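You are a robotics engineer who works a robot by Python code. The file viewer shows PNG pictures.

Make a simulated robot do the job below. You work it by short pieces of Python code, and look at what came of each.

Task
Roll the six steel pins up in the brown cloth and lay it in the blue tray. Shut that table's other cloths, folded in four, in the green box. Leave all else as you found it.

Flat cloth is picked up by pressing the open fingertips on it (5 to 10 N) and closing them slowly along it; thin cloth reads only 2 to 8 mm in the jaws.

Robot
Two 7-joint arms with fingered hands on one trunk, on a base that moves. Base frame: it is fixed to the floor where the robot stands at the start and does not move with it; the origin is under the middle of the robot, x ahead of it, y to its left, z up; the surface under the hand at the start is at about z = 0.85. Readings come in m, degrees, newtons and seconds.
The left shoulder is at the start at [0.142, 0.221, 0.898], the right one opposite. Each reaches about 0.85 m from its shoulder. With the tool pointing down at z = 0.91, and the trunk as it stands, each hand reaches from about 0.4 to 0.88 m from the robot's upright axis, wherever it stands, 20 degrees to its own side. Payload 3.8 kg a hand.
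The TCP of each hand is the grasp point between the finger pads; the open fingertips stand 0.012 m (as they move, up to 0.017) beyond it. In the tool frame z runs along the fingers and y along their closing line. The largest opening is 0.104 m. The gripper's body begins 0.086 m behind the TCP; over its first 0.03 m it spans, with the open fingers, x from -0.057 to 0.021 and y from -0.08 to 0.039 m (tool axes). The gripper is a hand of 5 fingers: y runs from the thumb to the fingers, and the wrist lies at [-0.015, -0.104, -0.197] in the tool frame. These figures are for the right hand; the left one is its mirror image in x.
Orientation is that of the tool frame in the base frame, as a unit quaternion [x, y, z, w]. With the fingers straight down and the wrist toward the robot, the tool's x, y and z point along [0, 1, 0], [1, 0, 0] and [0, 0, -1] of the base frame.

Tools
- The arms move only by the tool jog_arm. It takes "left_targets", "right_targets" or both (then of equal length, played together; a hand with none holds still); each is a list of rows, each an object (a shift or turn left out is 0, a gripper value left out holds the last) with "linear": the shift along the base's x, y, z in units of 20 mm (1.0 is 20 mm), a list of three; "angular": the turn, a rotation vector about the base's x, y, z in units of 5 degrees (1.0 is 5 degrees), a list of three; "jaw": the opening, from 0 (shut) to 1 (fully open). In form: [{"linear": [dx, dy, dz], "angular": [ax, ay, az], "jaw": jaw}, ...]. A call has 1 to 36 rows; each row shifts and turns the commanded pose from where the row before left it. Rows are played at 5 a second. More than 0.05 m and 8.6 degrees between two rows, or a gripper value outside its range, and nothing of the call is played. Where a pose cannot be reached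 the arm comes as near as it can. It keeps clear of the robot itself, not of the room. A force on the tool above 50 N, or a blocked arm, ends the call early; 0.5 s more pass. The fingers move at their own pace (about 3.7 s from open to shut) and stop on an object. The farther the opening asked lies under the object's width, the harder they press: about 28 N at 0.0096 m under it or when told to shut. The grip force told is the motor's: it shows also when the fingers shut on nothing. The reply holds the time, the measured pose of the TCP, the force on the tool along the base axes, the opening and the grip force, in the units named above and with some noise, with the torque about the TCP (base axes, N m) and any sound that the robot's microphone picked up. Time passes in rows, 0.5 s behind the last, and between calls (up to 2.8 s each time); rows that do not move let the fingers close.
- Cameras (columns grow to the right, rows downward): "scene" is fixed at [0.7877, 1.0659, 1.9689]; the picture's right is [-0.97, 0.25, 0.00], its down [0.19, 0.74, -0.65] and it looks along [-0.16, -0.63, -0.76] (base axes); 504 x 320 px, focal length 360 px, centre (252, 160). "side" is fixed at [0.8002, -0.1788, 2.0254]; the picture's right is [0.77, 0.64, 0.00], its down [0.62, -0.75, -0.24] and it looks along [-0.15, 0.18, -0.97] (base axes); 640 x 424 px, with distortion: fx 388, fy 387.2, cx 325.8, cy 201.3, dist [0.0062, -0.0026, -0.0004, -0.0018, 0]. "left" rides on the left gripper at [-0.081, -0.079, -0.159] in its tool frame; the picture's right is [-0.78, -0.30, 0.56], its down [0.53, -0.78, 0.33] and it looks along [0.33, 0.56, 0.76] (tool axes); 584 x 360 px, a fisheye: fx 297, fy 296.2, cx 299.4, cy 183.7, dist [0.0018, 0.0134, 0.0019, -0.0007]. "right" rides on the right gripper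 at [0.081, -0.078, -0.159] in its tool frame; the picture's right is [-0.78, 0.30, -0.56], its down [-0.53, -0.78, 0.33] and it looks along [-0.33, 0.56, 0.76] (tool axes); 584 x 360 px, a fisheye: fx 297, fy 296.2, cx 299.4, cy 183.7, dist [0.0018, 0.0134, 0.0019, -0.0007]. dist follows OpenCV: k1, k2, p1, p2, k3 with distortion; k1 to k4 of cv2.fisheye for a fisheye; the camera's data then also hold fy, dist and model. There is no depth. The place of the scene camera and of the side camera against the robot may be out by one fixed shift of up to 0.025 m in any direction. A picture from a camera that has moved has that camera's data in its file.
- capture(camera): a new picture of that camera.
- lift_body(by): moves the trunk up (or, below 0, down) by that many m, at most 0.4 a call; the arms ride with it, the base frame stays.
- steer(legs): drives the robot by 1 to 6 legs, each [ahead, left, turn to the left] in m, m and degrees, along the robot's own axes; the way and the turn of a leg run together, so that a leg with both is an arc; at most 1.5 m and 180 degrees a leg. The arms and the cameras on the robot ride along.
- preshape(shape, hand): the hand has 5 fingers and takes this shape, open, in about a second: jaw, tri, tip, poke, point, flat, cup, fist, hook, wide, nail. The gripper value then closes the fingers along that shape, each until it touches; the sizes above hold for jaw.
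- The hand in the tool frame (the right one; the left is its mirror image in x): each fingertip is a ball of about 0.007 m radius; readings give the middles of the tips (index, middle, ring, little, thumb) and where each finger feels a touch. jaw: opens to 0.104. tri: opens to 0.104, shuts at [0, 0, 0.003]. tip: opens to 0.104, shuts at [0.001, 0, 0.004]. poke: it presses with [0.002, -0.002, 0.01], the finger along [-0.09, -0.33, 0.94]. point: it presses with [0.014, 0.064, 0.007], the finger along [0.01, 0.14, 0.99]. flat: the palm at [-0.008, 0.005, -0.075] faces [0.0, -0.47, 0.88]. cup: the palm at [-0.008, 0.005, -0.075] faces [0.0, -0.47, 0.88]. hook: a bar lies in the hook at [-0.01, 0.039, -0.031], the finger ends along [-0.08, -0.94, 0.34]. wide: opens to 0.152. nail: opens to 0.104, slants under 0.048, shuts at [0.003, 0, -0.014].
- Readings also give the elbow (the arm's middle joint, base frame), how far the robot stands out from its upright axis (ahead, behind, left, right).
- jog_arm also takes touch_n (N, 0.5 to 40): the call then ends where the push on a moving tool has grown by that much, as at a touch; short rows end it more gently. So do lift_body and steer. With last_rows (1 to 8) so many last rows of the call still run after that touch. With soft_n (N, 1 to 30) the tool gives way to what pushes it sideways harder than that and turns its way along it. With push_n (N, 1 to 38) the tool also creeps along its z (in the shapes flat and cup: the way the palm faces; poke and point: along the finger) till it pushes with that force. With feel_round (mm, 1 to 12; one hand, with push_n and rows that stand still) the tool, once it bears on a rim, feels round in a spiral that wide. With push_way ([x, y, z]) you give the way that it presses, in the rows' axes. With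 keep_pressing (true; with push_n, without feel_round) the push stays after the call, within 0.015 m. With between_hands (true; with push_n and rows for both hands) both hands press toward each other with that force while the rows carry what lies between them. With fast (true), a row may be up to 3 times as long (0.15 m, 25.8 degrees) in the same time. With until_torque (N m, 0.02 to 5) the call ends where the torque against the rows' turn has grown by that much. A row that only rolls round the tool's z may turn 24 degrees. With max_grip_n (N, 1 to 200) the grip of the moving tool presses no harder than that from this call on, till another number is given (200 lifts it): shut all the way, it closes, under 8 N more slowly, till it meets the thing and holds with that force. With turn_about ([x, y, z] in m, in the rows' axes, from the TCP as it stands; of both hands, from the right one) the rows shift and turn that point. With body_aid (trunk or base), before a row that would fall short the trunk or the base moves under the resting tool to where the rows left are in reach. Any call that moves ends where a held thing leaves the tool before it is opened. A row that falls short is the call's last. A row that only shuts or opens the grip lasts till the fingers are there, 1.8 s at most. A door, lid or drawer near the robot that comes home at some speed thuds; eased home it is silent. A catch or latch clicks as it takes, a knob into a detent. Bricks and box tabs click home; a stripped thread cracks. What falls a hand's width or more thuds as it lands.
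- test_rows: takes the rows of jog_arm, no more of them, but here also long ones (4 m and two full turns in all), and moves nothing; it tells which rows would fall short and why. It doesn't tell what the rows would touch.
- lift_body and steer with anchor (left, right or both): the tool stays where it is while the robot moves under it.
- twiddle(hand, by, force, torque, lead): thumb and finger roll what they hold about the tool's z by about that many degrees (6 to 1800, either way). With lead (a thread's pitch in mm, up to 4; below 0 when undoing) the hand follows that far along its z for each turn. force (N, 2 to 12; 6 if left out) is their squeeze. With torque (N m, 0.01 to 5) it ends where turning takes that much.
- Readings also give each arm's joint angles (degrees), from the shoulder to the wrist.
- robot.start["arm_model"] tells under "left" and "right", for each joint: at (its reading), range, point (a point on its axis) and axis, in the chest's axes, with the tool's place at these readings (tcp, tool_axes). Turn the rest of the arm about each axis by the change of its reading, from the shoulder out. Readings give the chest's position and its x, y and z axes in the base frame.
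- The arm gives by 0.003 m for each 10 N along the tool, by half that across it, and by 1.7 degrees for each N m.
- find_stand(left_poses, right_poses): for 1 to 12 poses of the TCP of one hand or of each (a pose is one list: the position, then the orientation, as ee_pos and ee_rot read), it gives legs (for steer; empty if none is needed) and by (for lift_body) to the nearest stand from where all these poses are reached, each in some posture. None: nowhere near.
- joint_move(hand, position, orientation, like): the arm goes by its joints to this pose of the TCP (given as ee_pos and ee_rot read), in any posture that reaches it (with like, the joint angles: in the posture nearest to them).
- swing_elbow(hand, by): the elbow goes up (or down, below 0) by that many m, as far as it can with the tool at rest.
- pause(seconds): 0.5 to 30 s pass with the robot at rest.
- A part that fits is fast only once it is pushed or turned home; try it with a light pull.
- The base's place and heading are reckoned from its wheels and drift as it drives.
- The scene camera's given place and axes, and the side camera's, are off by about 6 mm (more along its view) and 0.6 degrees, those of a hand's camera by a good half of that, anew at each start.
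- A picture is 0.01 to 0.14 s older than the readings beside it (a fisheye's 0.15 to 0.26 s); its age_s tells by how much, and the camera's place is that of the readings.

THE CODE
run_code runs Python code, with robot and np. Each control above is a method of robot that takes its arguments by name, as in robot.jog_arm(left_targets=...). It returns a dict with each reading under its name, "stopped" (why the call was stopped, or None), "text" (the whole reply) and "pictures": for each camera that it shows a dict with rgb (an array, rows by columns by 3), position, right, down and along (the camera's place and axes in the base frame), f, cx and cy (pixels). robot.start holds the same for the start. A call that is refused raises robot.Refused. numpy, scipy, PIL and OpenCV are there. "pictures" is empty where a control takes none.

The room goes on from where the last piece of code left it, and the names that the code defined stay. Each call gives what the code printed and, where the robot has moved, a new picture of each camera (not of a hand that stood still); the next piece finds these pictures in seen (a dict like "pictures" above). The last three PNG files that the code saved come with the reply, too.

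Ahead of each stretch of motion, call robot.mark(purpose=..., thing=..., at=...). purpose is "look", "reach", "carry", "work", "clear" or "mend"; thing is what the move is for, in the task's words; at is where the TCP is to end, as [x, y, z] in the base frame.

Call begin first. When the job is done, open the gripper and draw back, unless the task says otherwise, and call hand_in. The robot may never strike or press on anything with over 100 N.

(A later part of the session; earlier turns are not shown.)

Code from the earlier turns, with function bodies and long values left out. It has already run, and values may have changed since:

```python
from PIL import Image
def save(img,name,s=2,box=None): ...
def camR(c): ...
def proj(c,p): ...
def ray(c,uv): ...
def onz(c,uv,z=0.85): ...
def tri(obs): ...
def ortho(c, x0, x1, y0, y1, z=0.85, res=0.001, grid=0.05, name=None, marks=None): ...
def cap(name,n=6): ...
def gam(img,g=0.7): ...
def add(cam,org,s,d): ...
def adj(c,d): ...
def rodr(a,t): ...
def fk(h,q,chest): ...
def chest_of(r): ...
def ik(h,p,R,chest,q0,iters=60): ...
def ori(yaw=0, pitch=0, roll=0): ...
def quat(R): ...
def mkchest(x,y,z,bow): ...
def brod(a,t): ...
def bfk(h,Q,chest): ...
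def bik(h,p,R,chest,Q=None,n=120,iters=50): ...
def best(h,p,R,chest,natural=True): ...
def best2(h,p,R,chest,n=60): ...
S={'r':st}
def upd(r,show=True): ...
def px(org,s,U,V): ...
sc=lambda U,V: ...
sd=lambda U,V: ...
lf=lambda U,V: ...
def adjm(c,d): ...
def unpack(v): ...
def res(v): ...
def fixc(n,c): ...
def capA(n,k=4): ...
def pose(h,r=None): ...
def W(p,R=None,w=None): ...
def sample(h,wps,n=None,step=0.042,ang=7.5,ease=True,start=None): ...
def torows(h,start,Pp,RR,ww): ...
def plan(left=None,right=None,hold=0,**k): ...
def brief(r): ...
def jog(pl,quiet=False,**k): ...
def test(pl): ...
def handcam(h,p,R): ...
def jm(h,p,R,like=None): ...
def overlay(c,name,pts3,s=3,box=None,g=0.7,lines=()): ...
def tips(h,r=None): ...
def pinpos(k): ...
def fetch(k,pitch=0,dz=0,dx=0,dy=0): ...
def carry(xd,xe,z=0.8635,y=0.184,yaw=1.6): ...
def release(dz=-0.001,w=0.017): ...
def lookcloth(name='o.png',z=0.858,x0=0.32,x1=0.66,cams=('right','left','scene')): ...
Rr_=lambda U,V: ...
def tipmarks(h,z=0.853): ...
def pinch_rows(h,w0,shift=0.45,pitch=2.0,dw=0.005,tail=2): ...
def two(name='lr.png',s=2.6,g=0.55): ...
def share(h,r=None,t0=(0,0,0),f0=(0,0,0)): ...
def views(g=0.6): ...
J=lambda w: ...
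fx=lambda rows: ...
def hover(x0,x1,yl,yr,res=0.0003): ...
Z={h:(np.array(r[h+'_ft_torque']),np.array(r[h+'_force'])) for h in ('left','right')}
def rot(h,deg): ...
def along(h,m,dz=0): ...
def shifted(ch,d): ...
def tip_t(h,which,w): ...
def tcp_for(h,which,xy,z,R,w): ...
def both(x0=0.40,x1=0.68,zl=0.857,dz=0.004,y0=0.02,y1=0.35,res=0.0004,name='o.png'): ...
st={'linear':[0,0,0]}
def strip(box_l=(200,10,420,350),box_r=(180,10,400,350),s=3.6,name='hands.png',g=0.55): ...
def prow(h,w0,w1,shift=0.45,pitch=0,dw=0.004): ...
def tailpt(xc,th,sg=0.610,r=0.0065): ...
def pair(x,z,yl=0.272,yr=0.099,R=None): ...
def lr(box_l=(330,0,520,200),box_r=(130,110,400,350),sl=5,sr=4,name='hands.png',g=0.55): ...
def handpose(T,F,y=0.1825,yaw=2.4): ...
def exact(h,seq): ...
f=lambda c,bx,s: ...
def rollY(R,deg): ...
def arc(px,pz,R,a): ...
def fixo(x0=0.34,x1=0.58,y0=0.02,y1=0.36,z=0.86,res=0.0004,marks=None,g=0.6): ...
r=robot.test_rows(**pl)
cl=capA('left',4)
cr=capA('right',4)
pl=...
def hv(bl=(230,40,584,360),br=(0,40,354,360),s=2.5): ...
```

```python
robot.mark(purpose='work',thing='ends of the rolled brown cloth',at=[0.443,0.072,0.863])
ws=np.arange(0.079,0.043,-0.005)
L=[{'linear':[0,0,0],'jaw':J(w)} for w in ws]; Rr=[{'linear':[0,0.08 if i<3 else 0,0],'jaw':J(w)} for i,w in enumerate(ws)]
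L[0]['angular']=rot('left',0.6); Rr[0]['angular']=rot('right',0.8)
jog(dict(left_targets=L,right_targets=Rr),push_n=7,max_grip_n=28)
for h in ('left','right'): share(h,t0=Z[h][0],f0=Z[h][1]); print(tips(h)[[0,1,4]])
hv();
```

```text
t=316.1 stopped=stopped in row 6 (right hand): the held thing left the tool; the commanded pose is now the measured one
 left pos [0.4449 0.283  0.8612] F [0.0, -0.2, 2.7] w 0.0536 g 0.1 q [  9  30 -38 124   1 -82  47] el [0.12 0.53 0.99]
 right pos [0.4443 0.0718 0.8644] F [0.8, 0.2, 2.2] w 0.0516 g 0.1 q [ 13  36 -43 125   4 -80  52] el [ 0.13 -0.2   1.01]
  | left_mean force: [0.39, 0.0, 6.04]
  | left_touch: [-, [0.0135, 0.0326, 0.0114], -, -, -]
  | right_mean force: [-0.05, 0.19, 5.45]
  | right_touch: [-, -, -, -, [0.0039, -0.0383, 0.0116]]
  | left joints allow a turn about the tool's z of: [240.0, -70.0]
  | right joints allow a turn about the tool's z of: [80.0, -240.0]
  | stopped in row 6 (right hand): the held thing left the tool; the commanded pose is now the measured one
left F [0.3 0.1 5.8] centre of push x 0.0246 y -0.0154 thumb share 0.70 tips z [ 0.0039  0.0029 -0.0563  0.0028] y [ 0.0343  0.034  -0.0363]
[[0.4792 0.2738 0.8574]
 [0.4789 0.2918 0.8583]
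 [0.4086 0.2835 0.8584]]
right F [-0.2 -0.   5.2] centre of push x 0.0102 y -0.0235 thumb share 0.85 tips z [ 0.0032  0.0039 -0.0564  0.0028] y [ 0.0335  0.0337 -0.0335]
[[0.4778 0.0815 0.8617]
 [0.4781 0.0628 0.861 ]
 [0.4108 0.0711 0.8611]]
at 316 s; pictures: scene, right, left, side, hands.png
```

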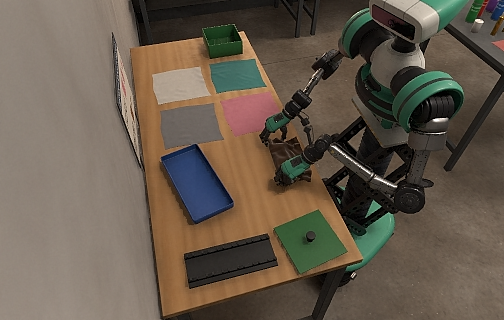

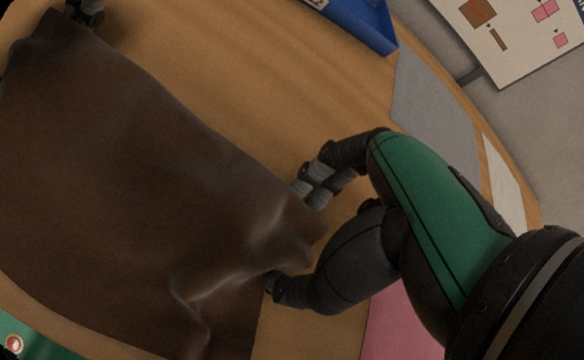

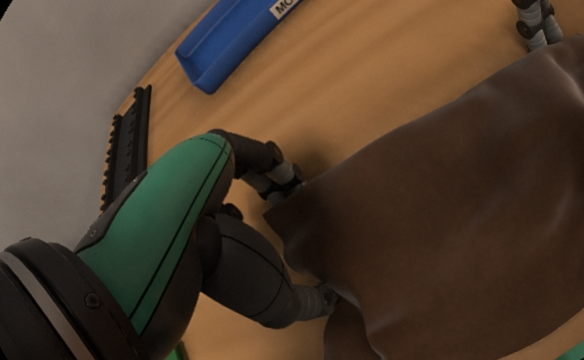

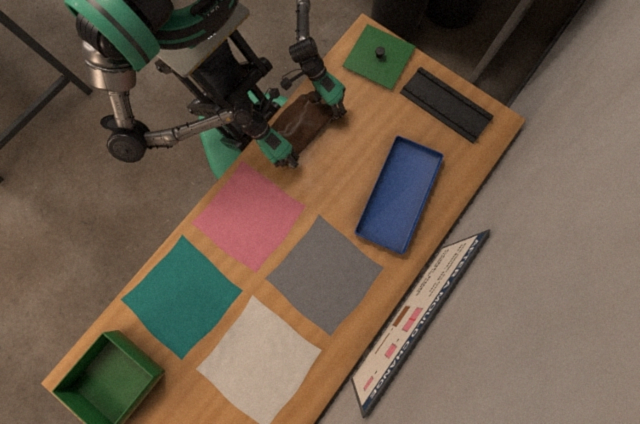

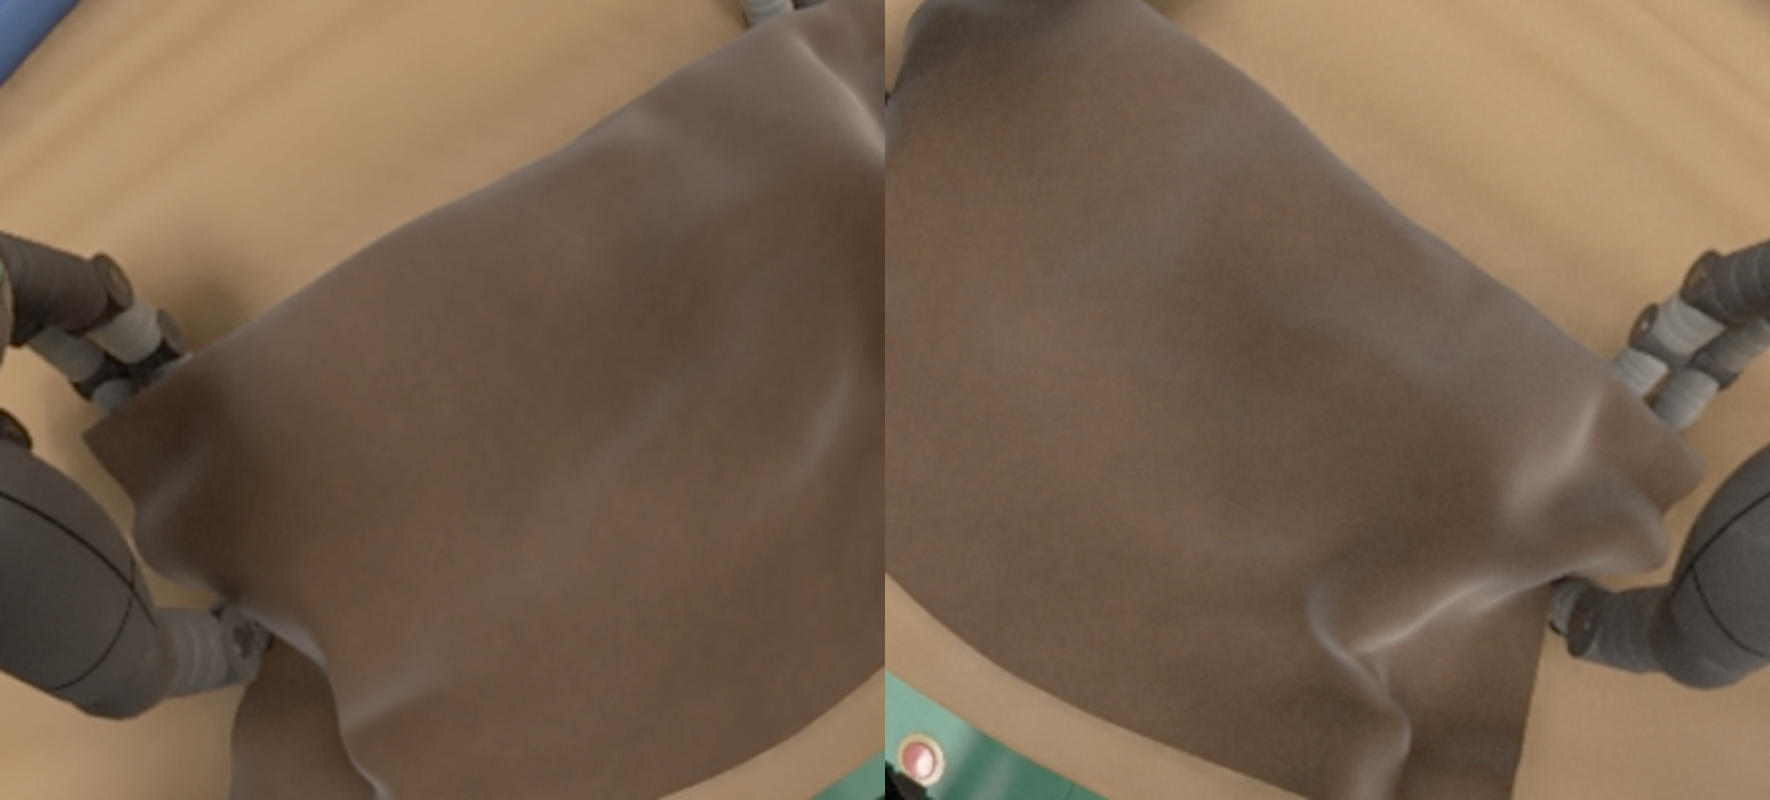

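```python
ws=np.arange(0.047,0.016,-0.005)
L=[{'linear':[0,-0.02,0],'jaw':J(w)} for w in ws]; Rr=[{'linear':[0,0.03,0],'jaw':J(w)} for w in ws]
jog(dict(left_targets=L,right_targets=Rr),push_n=7,max_grip_n=28)
for h in ('left','right'): share(h,t0=Z[h][0],f0=Z[h][1]); print(tips(h)[[0,1,4]])
hv();
```

```text
t=322.1 stopped=None
 left pos [0.4457 0.281  0.8603] F [2.0, 2.2, 8.4] w 0.0095 g 1.6 q [  9  30 -38 123   0 -81  48] el [0.12 0.53 0.99]
 right pos [0.4453 0.0759 0.8629] F [2.0, -2.0, 9.1] w 0.0130 g 1.3 q [ 13  35 -43 124   3 -80  52] el [ 0.13 -0.19  1.  ]
  | left_touch: [[-0.0046, 0.012, 0.0103], -, -, -, [-0.0042, -0.0119, 0.0106]]
  | right_touch: [[0.0083, 0.0128, 0.0111], [-0.0131, 0.0102, 0.0105], -, -, [0.0036, -0.0101, 0.0111]]
  | left joints allow a turn about the tool's z of: [240.0, -70.0]
  | right joints allow a turn about the tool's z of: [80.0, -240.0]
left F [1.9 2.3 8.2] centre of push x -0.0054 y 0.0059 thumb share 0.24 tips z [ 0.0039  0.0023 -0.0628  0.0019] y [ 0.0102  0.0108 -0.0089]
[[0.456  0.2728 0.8566]
 [0.4565 0.2893 0.8581]
 [0.4368 0.2808 0.8583]]
right F [ 1.8 -2.2  8.9] centre of push x 0.0117 y 0.0032 thumb share 0.46 tips z [ 0.0024  0.0037 -0.0631  0.0018] y [ 0.0124  0.0118 -0.0073]
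[[0.4577 0.0849 0.8607]
 [0.4572 0.0667 0.8594]
 [0.438  0.0768 0.861 ]]
at 322 s; pictures: scene, right, left, side, hands.png
```

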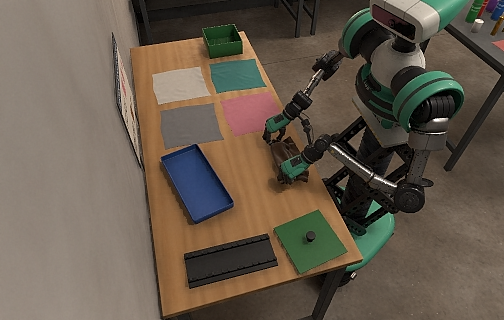

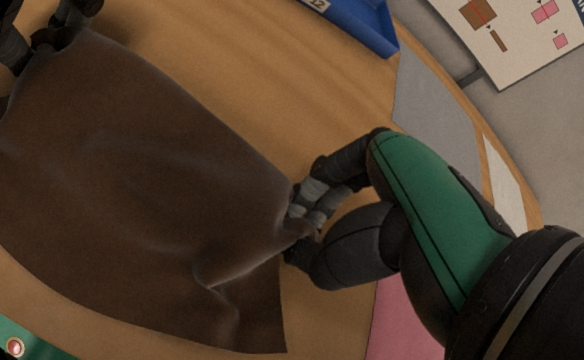

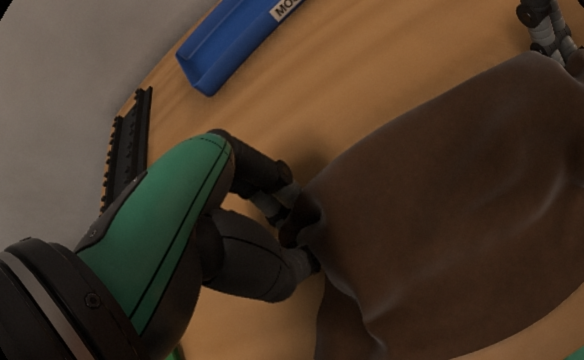

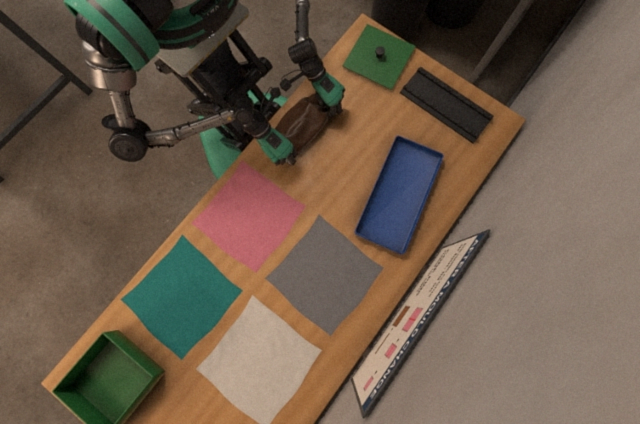

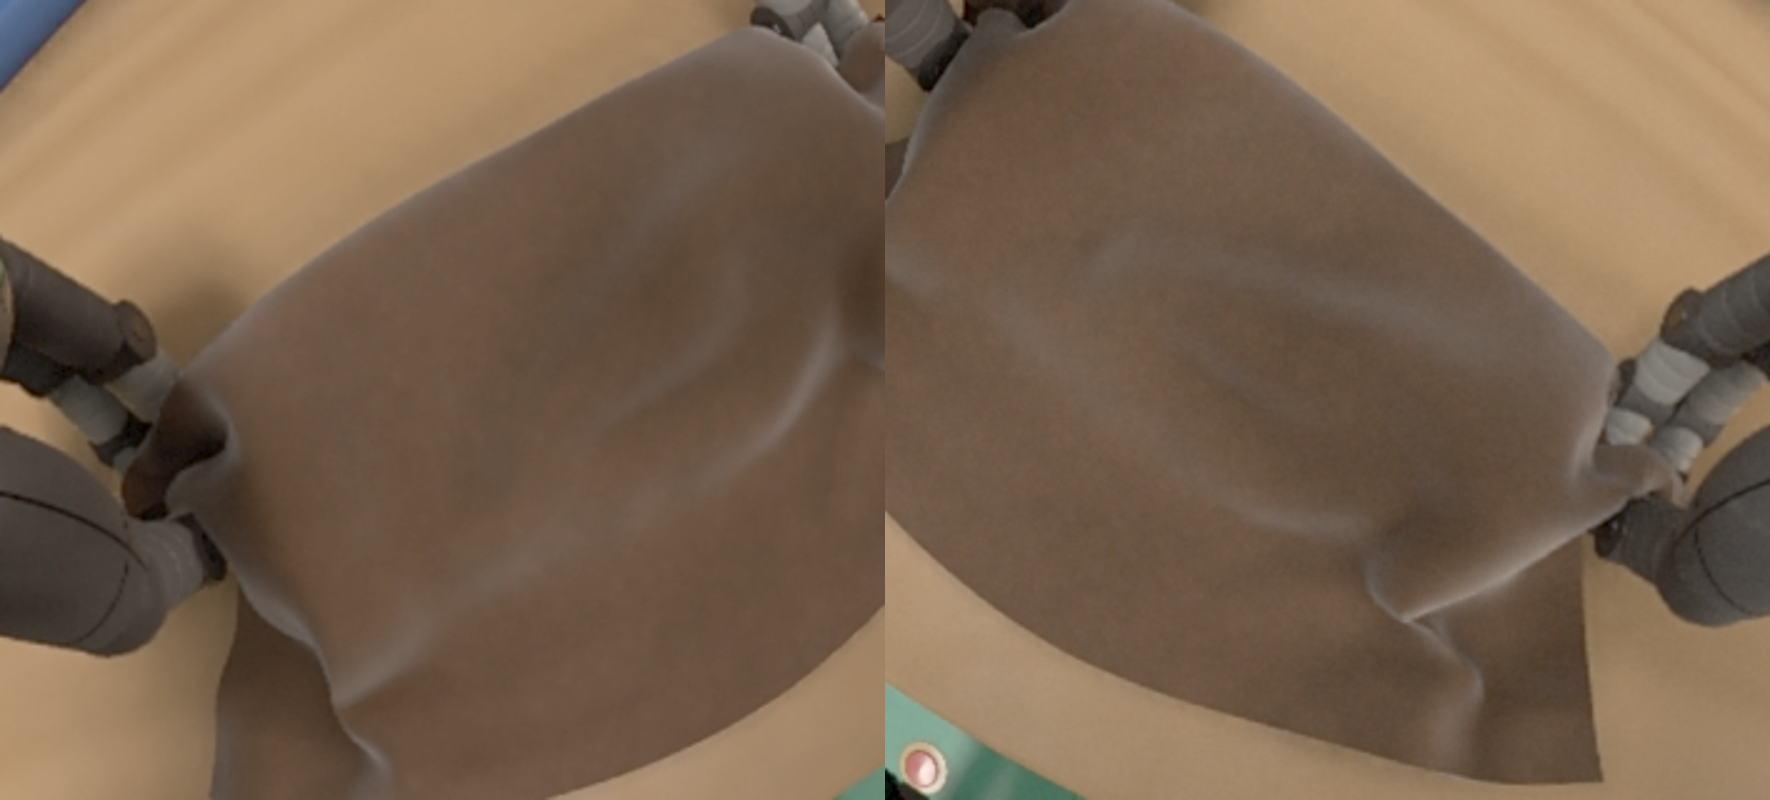

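```python
rows=[{'linear':[0,0,0],'jaw':0.0},st]
jog(dict(left_targets=rows,right_targets=rows),push_n=4,max_grip_n=28)
robot.mark(purpose='mend',thing='pins gathered by lifting the roll at its ends',at=[0.53,0.078,0.88])
L=[{'linear':[0,-0.01,0.15]}]*7+[st]*3; Rr=[{'linear':[0,0.01,0.15]}]*7+[st]*3
jog(dict(left_targets=L,right_targets=Rr))
hv();
```

```text
t=323.3 stopped=None
 left pos [0.4451 0.2805 0.8609] F [-0.1, 1.6, 5.7] w 0.0040 g 28.1 q [  9  30 -38 124   0 -81  48] el [0.12 0.53 0.99]
 right pos [0.4444 0.0762 0.8637] F [1.4, -0.5, 3.5] w 0.0063 g 28.2 q [ 13  35 -43 124   3 -81  52] el [ 0.13 -0.19  1.  ]
  | left_mean force: [0.57, 1.03, 5.07]
  | left_touch: [[-0.0065, 0.0107, 0.0123], -, -, -, -]
  | right_mean force: [1.67, -0.02, 4.03]
  | left joints allow a turn about the tool's z of: [240.0, -70.0]
  | right joints allow a turn about the tool's z of: [80.0, -240.0]
t=325.8 stopped=None
 left pos [0.4452 0.2789 0.88  ] F [0.4, -0.8, -1.5] w 0.0000 g 28.2 q [ 10  29 -38 126   2 -85  47] el [0.13 0.53 0.99]
 right pos [0.4445 0.0773 0.8829] F [0.2, 1.5, -2.5] w 0.0013 g 28.4 q [ 14  35 -42 126   5 -84  51] el [ 0.14 -0.19  1.  ]
  | left_mean force: [0.42, -0.75, -1.51]
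  | right_mean force: [0.05, 1.44, -2.36]
  | left joints allow a turn about the tool's z of: [240.0, -70.0]
  | right joints allow a turn about the tool's z of: [70.0, -240.0]
at 326 s; pictures: scene, right, left, side, hands.png
```

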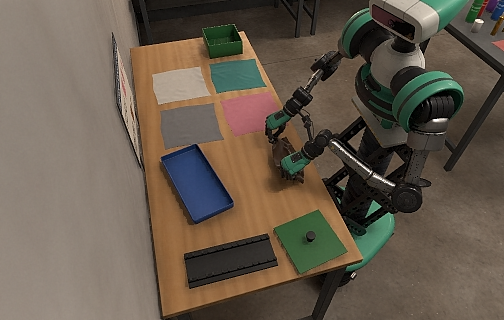

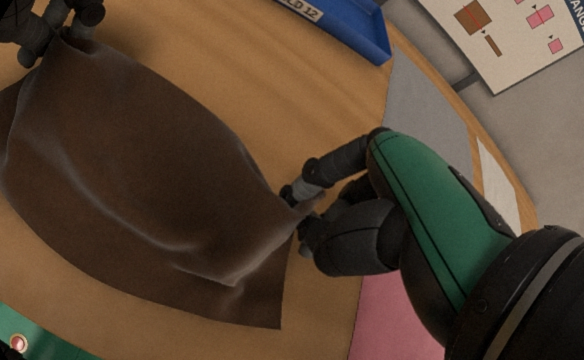

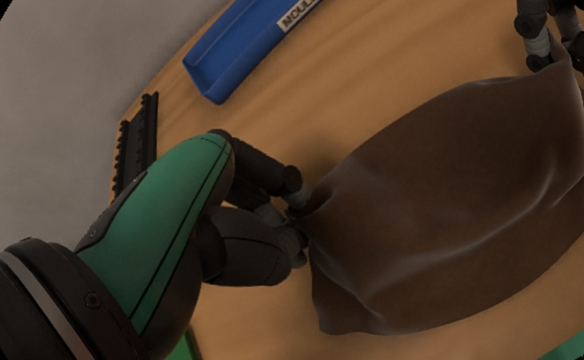

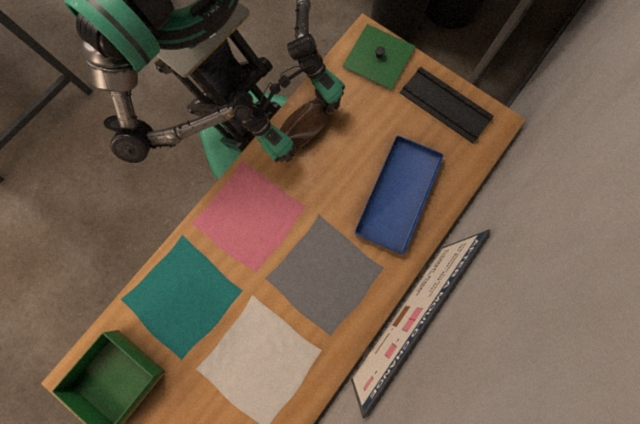

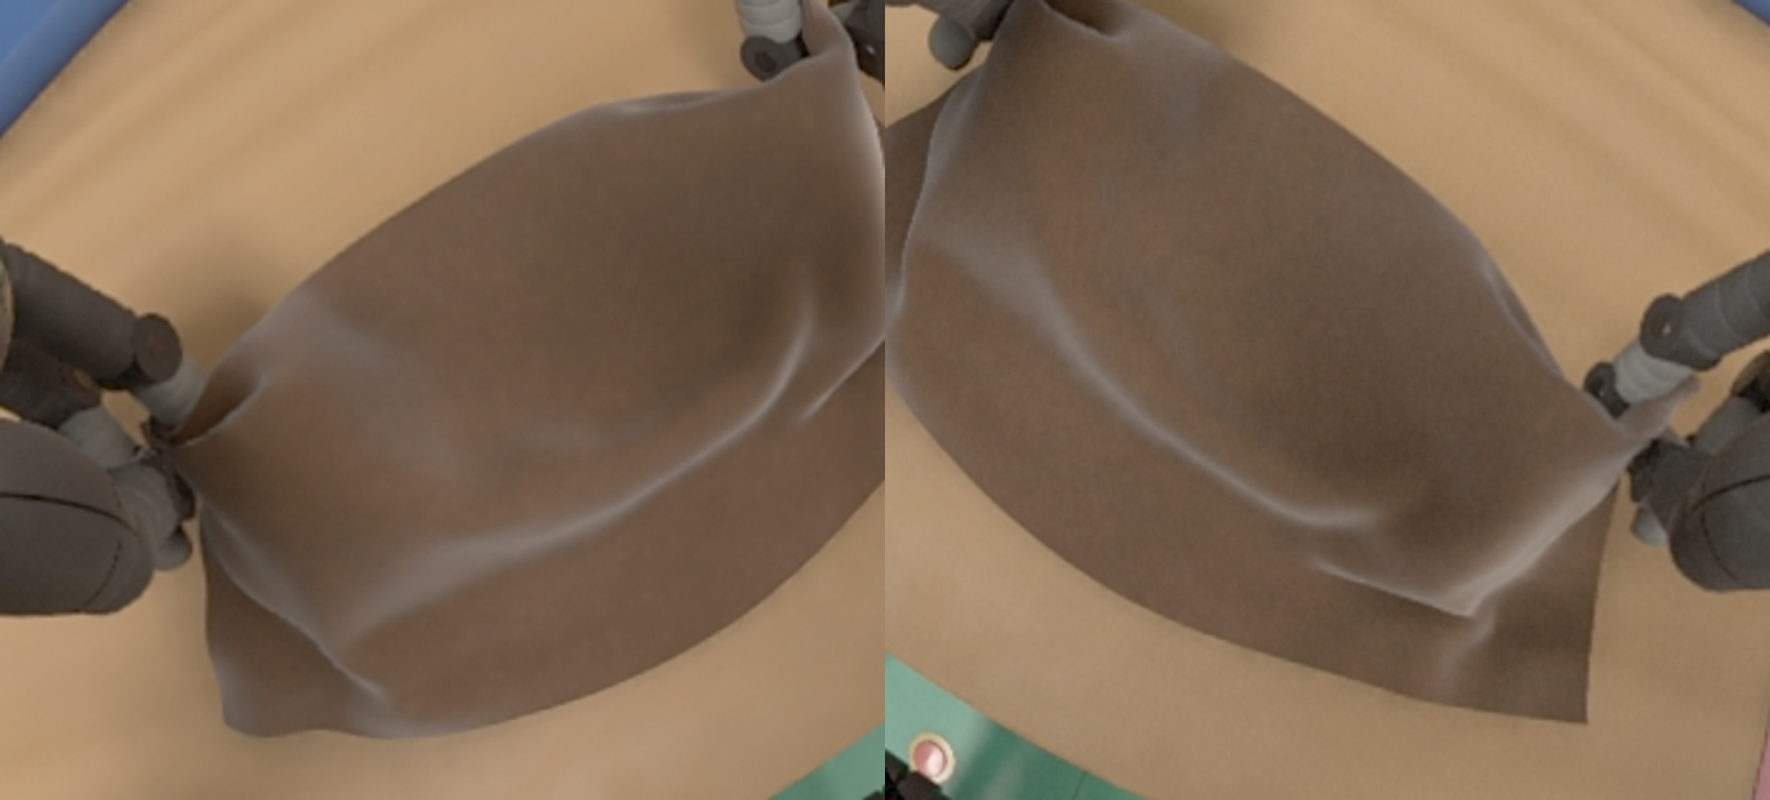

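```python
L=[{'linear':[0,-0.02,0.15]}]*5+[st]*3; Rr=[{'linear':[0,0.02,0.15]}]*5+[st]*3
jog(dict(left_targets=L,right_targets=Rr)); print(S['r']['left_fingertips'],S['r']['right_fingertips'])
hv();
```

```text
t=328.0 stopped=None
 left pos [0.4454 0.2771 0.8942] F [0.3, -1.0, -2.0] w 0.0000 g 27.9 q [ 11  28 -37 127   2 -88  46] el [0.13 0.52 0.99]
 right pos [0.4448 0.0794 0.8977] F [0.1, 0.7, -2.6] w 0.0013 g 27.7 q [ 16  34 -42 128   6 -87  51] el [ 0.14 -0.19  1.01]
  | left_mean force: [0.35, -0.88, -2.2]
  | right_mean force: [0.04, 0.77, -2.9]
  | left joints allow a turn about the tool's z of: [240.0, -60.0]
  | right joints allow a turn about the tool's z of: [60.0, -240.0]
[[-0.0127, 0.0067, 0.0034], [0.009, -0.0079, -0.0047], [0.0248, -0.0033, -0.0657], [0.0375, -0.0062, -0.07], [0.0013, 0.0101, -0.0044]] [[0.0129, 0.0074, 0.0033], [-0.0111, -0.0047, -0.0025], [-0.0257, -0.0048, -0.0654], [-0.0377, -0.0045, -0.0706], [-0.0007, 0.0119, -0.0057]]
at 328 s; pictures: scene, right, left, side, hands.png
```

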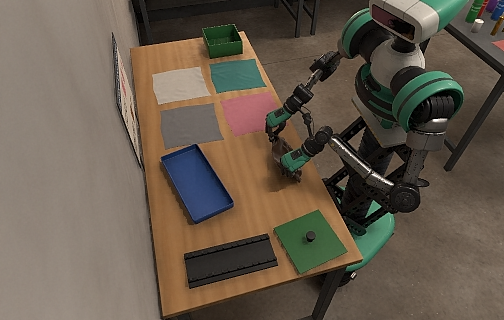

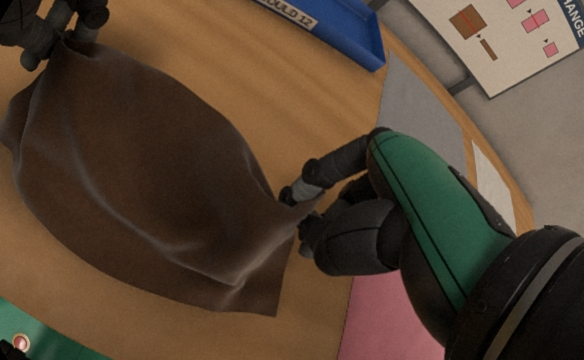

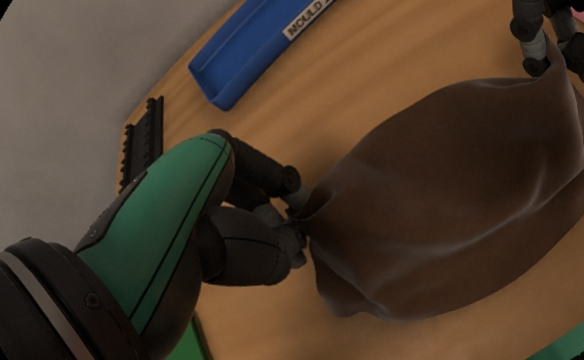

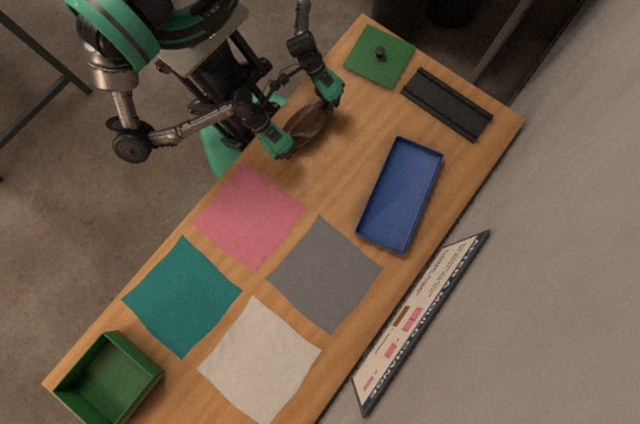

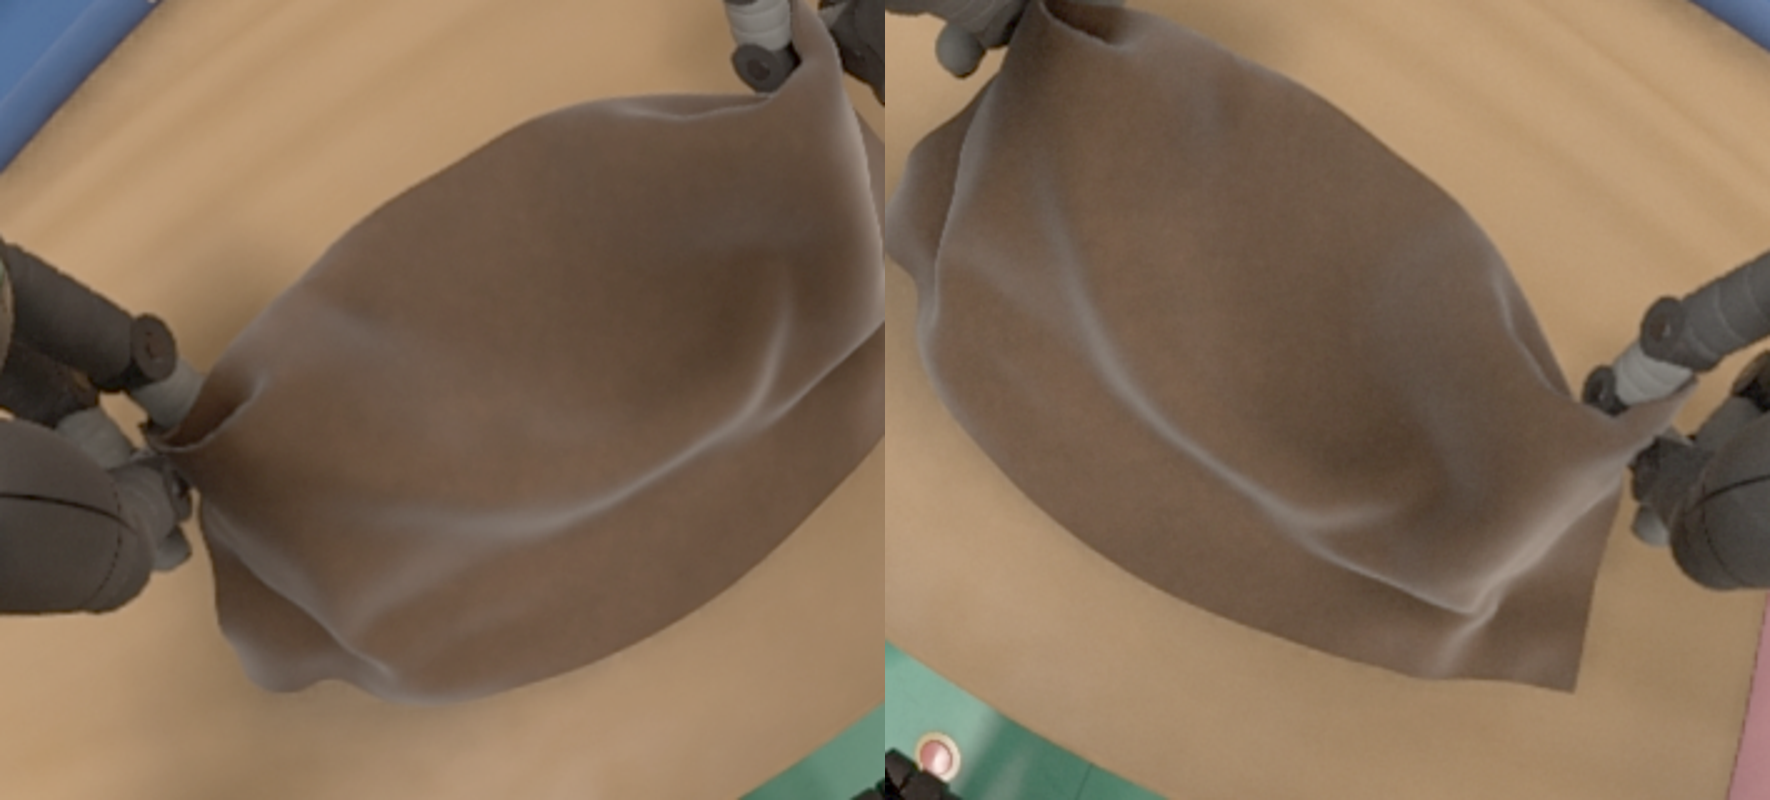

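```python
cn=capA('scene',12); cs_=capA('side',12)
f=lambda c,box,s,g=0.5: np.array(Image.fromarray(gam(c['rgb'],g)).crop(box).resize((int((box[2]-box[0])*s),int((box[3]-box[1])*s)),Image.BICUBIC))
Image.fromarray(np.hstack([f(cn,(250,115,325,195),11),f(cs_,(265,85,353,173),10)])).save('fix.png')
both(0.32,0.54,zl=0.875)
```

```text
at 328 s; pictures: fix.png, o.png
```

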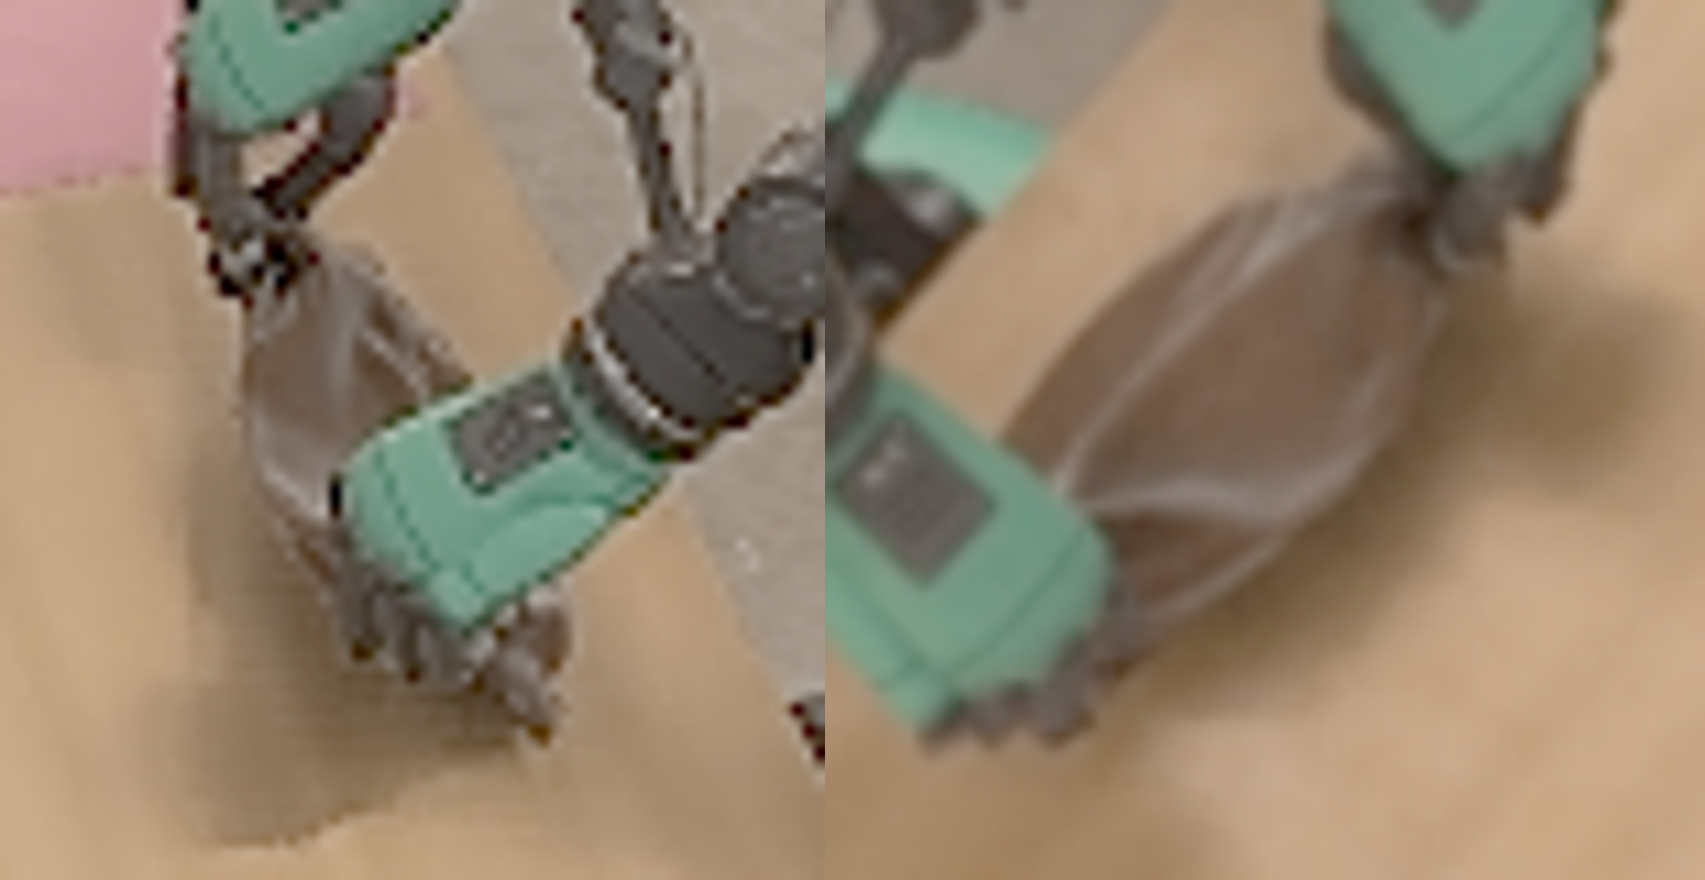

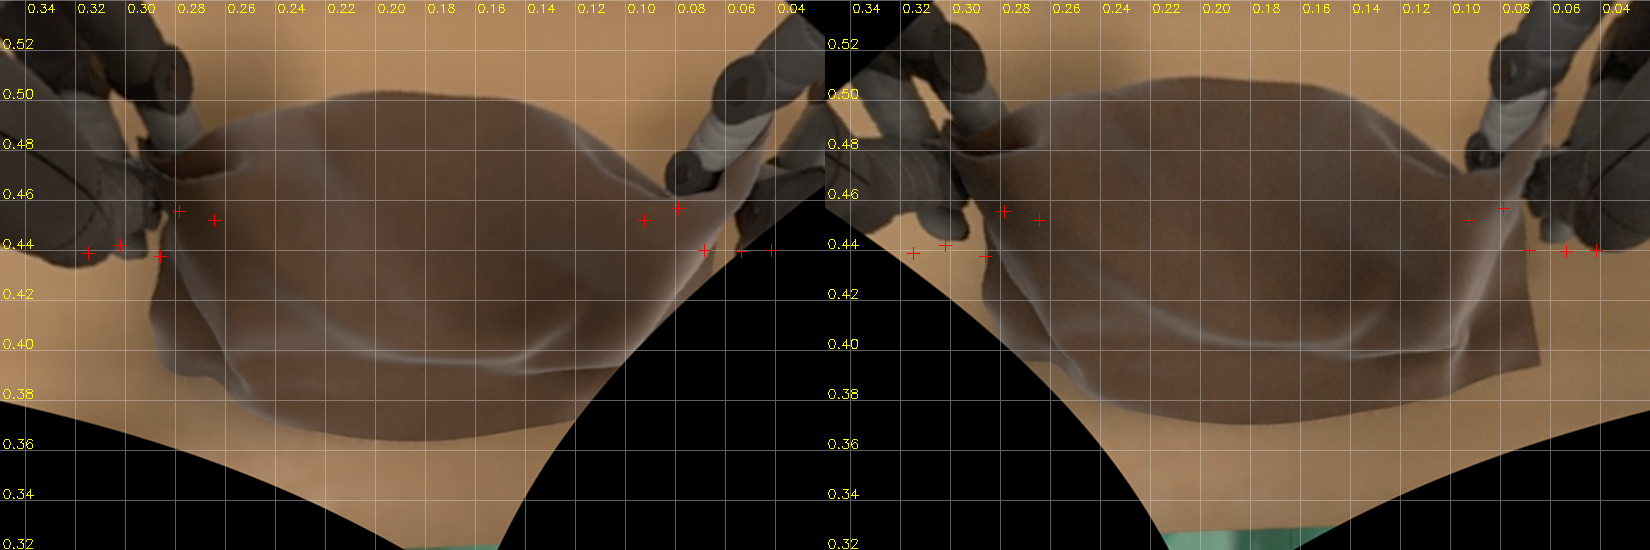

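```python
L=[{'linear':[0,0,0.15]}]*5+[st]*3; Rr=[{'linear':[0,0,0.15]}]*5+[st]*3
jog(dict(left_targets=L,right_targets=Rr))
hv();
```

```text
t=330.3 stopped=None
 left pos [0.4456 0.2768 0.9099] F [0.1, -1.0, -0.9] w 0.0000 g 27.6 q [ 13  28 -37 129   3 -90  45] el [0.14 0.52 0.99]
 right pos [0.4449 0.0796 0.913 ] F [0.4, 0.6, -1.1] w 0.0013 g 27.9 q [ 17  34 -41 129   7 -89  50] el [ 0.15 -0.19  1.01]
  | left_mean force: [0.13, -0.88, -1.82]
  | right_mean force: [0.21, 0.56, -1.83]
  | left joints allow a turn about the tool's z of: [240.0, -60.0]
  | right joints allow a turn about the tool's z of: [60.0, -240.0]
at 330 s; pictures: scene, right, left, side, hands.png
```

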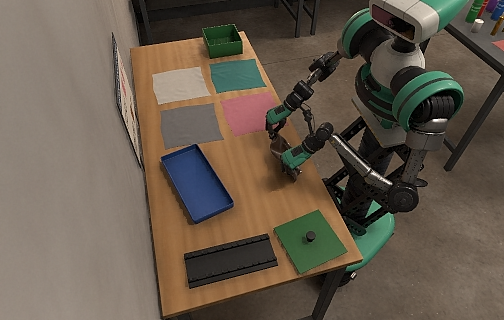

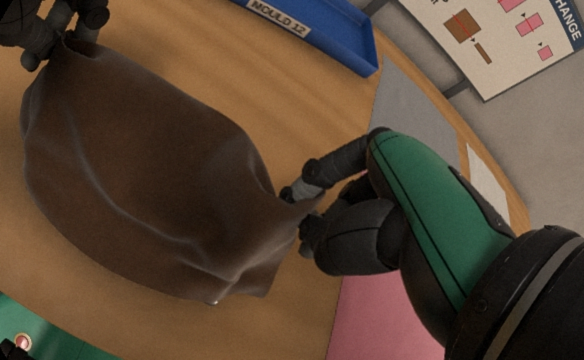

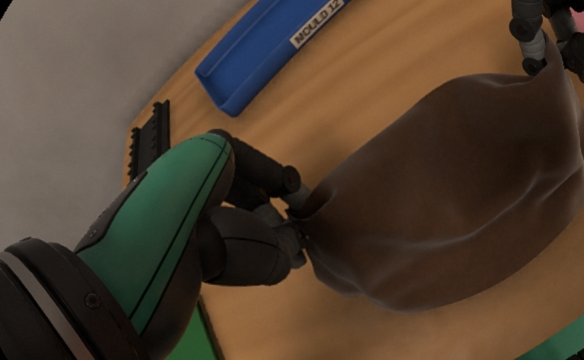

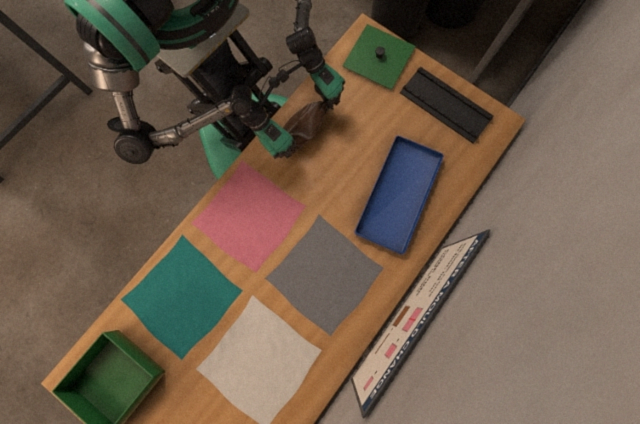

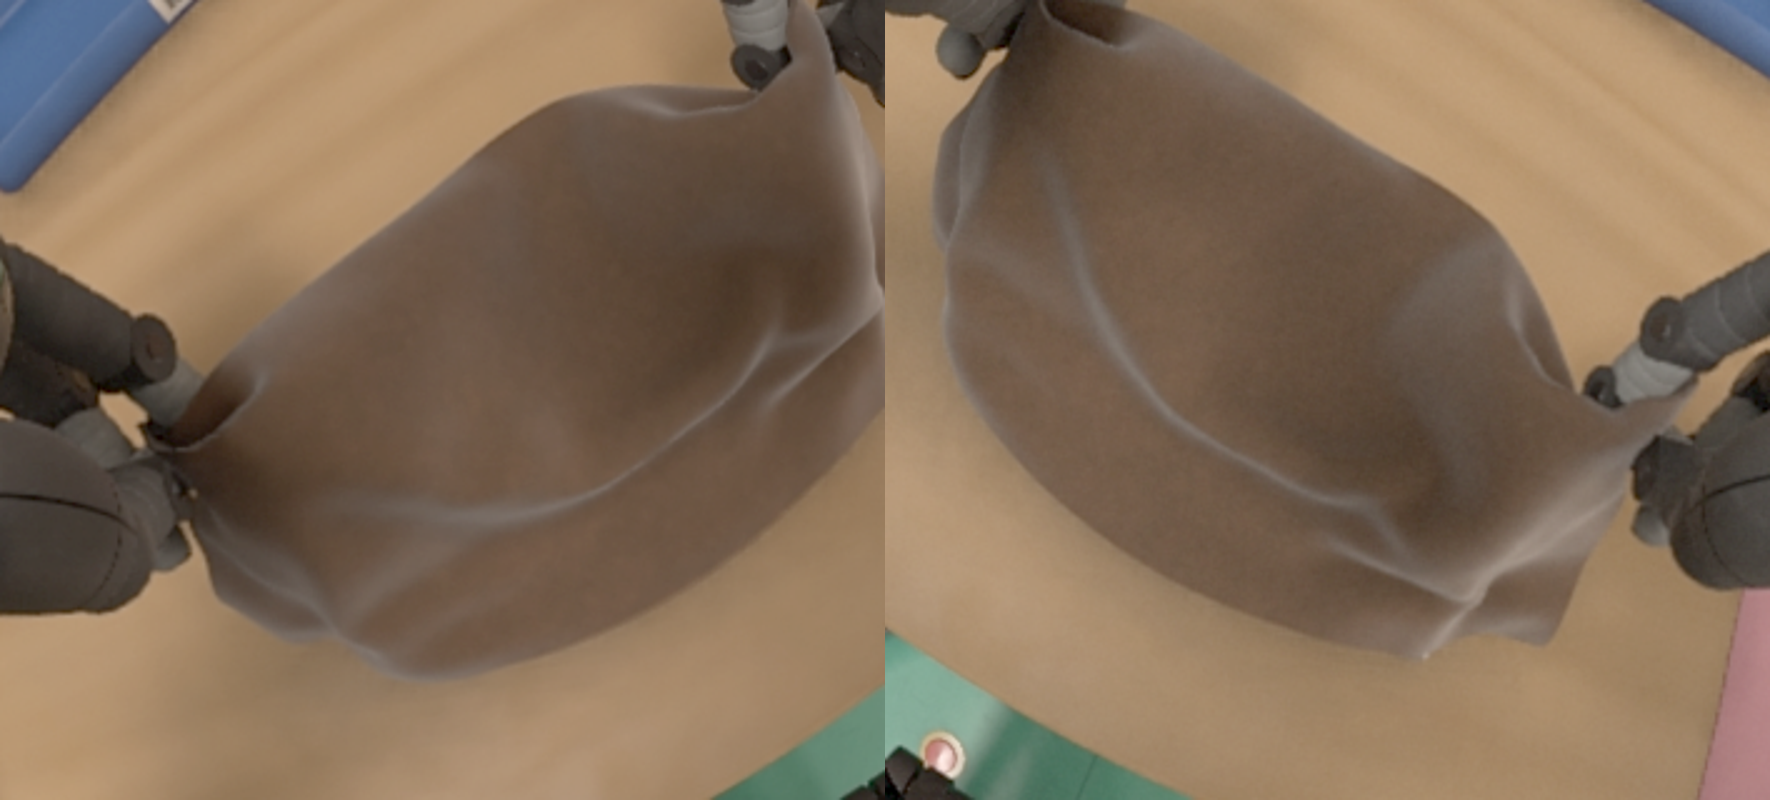

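```python
cl,cr=both(0.30,0.52,zl=0.855); hv((230,160,584,360),(0,160,354,360),2.5); fixo(0.30,0.54)
```

```text
at 334 s; pictures: o.png, hands.png, fo.png
```

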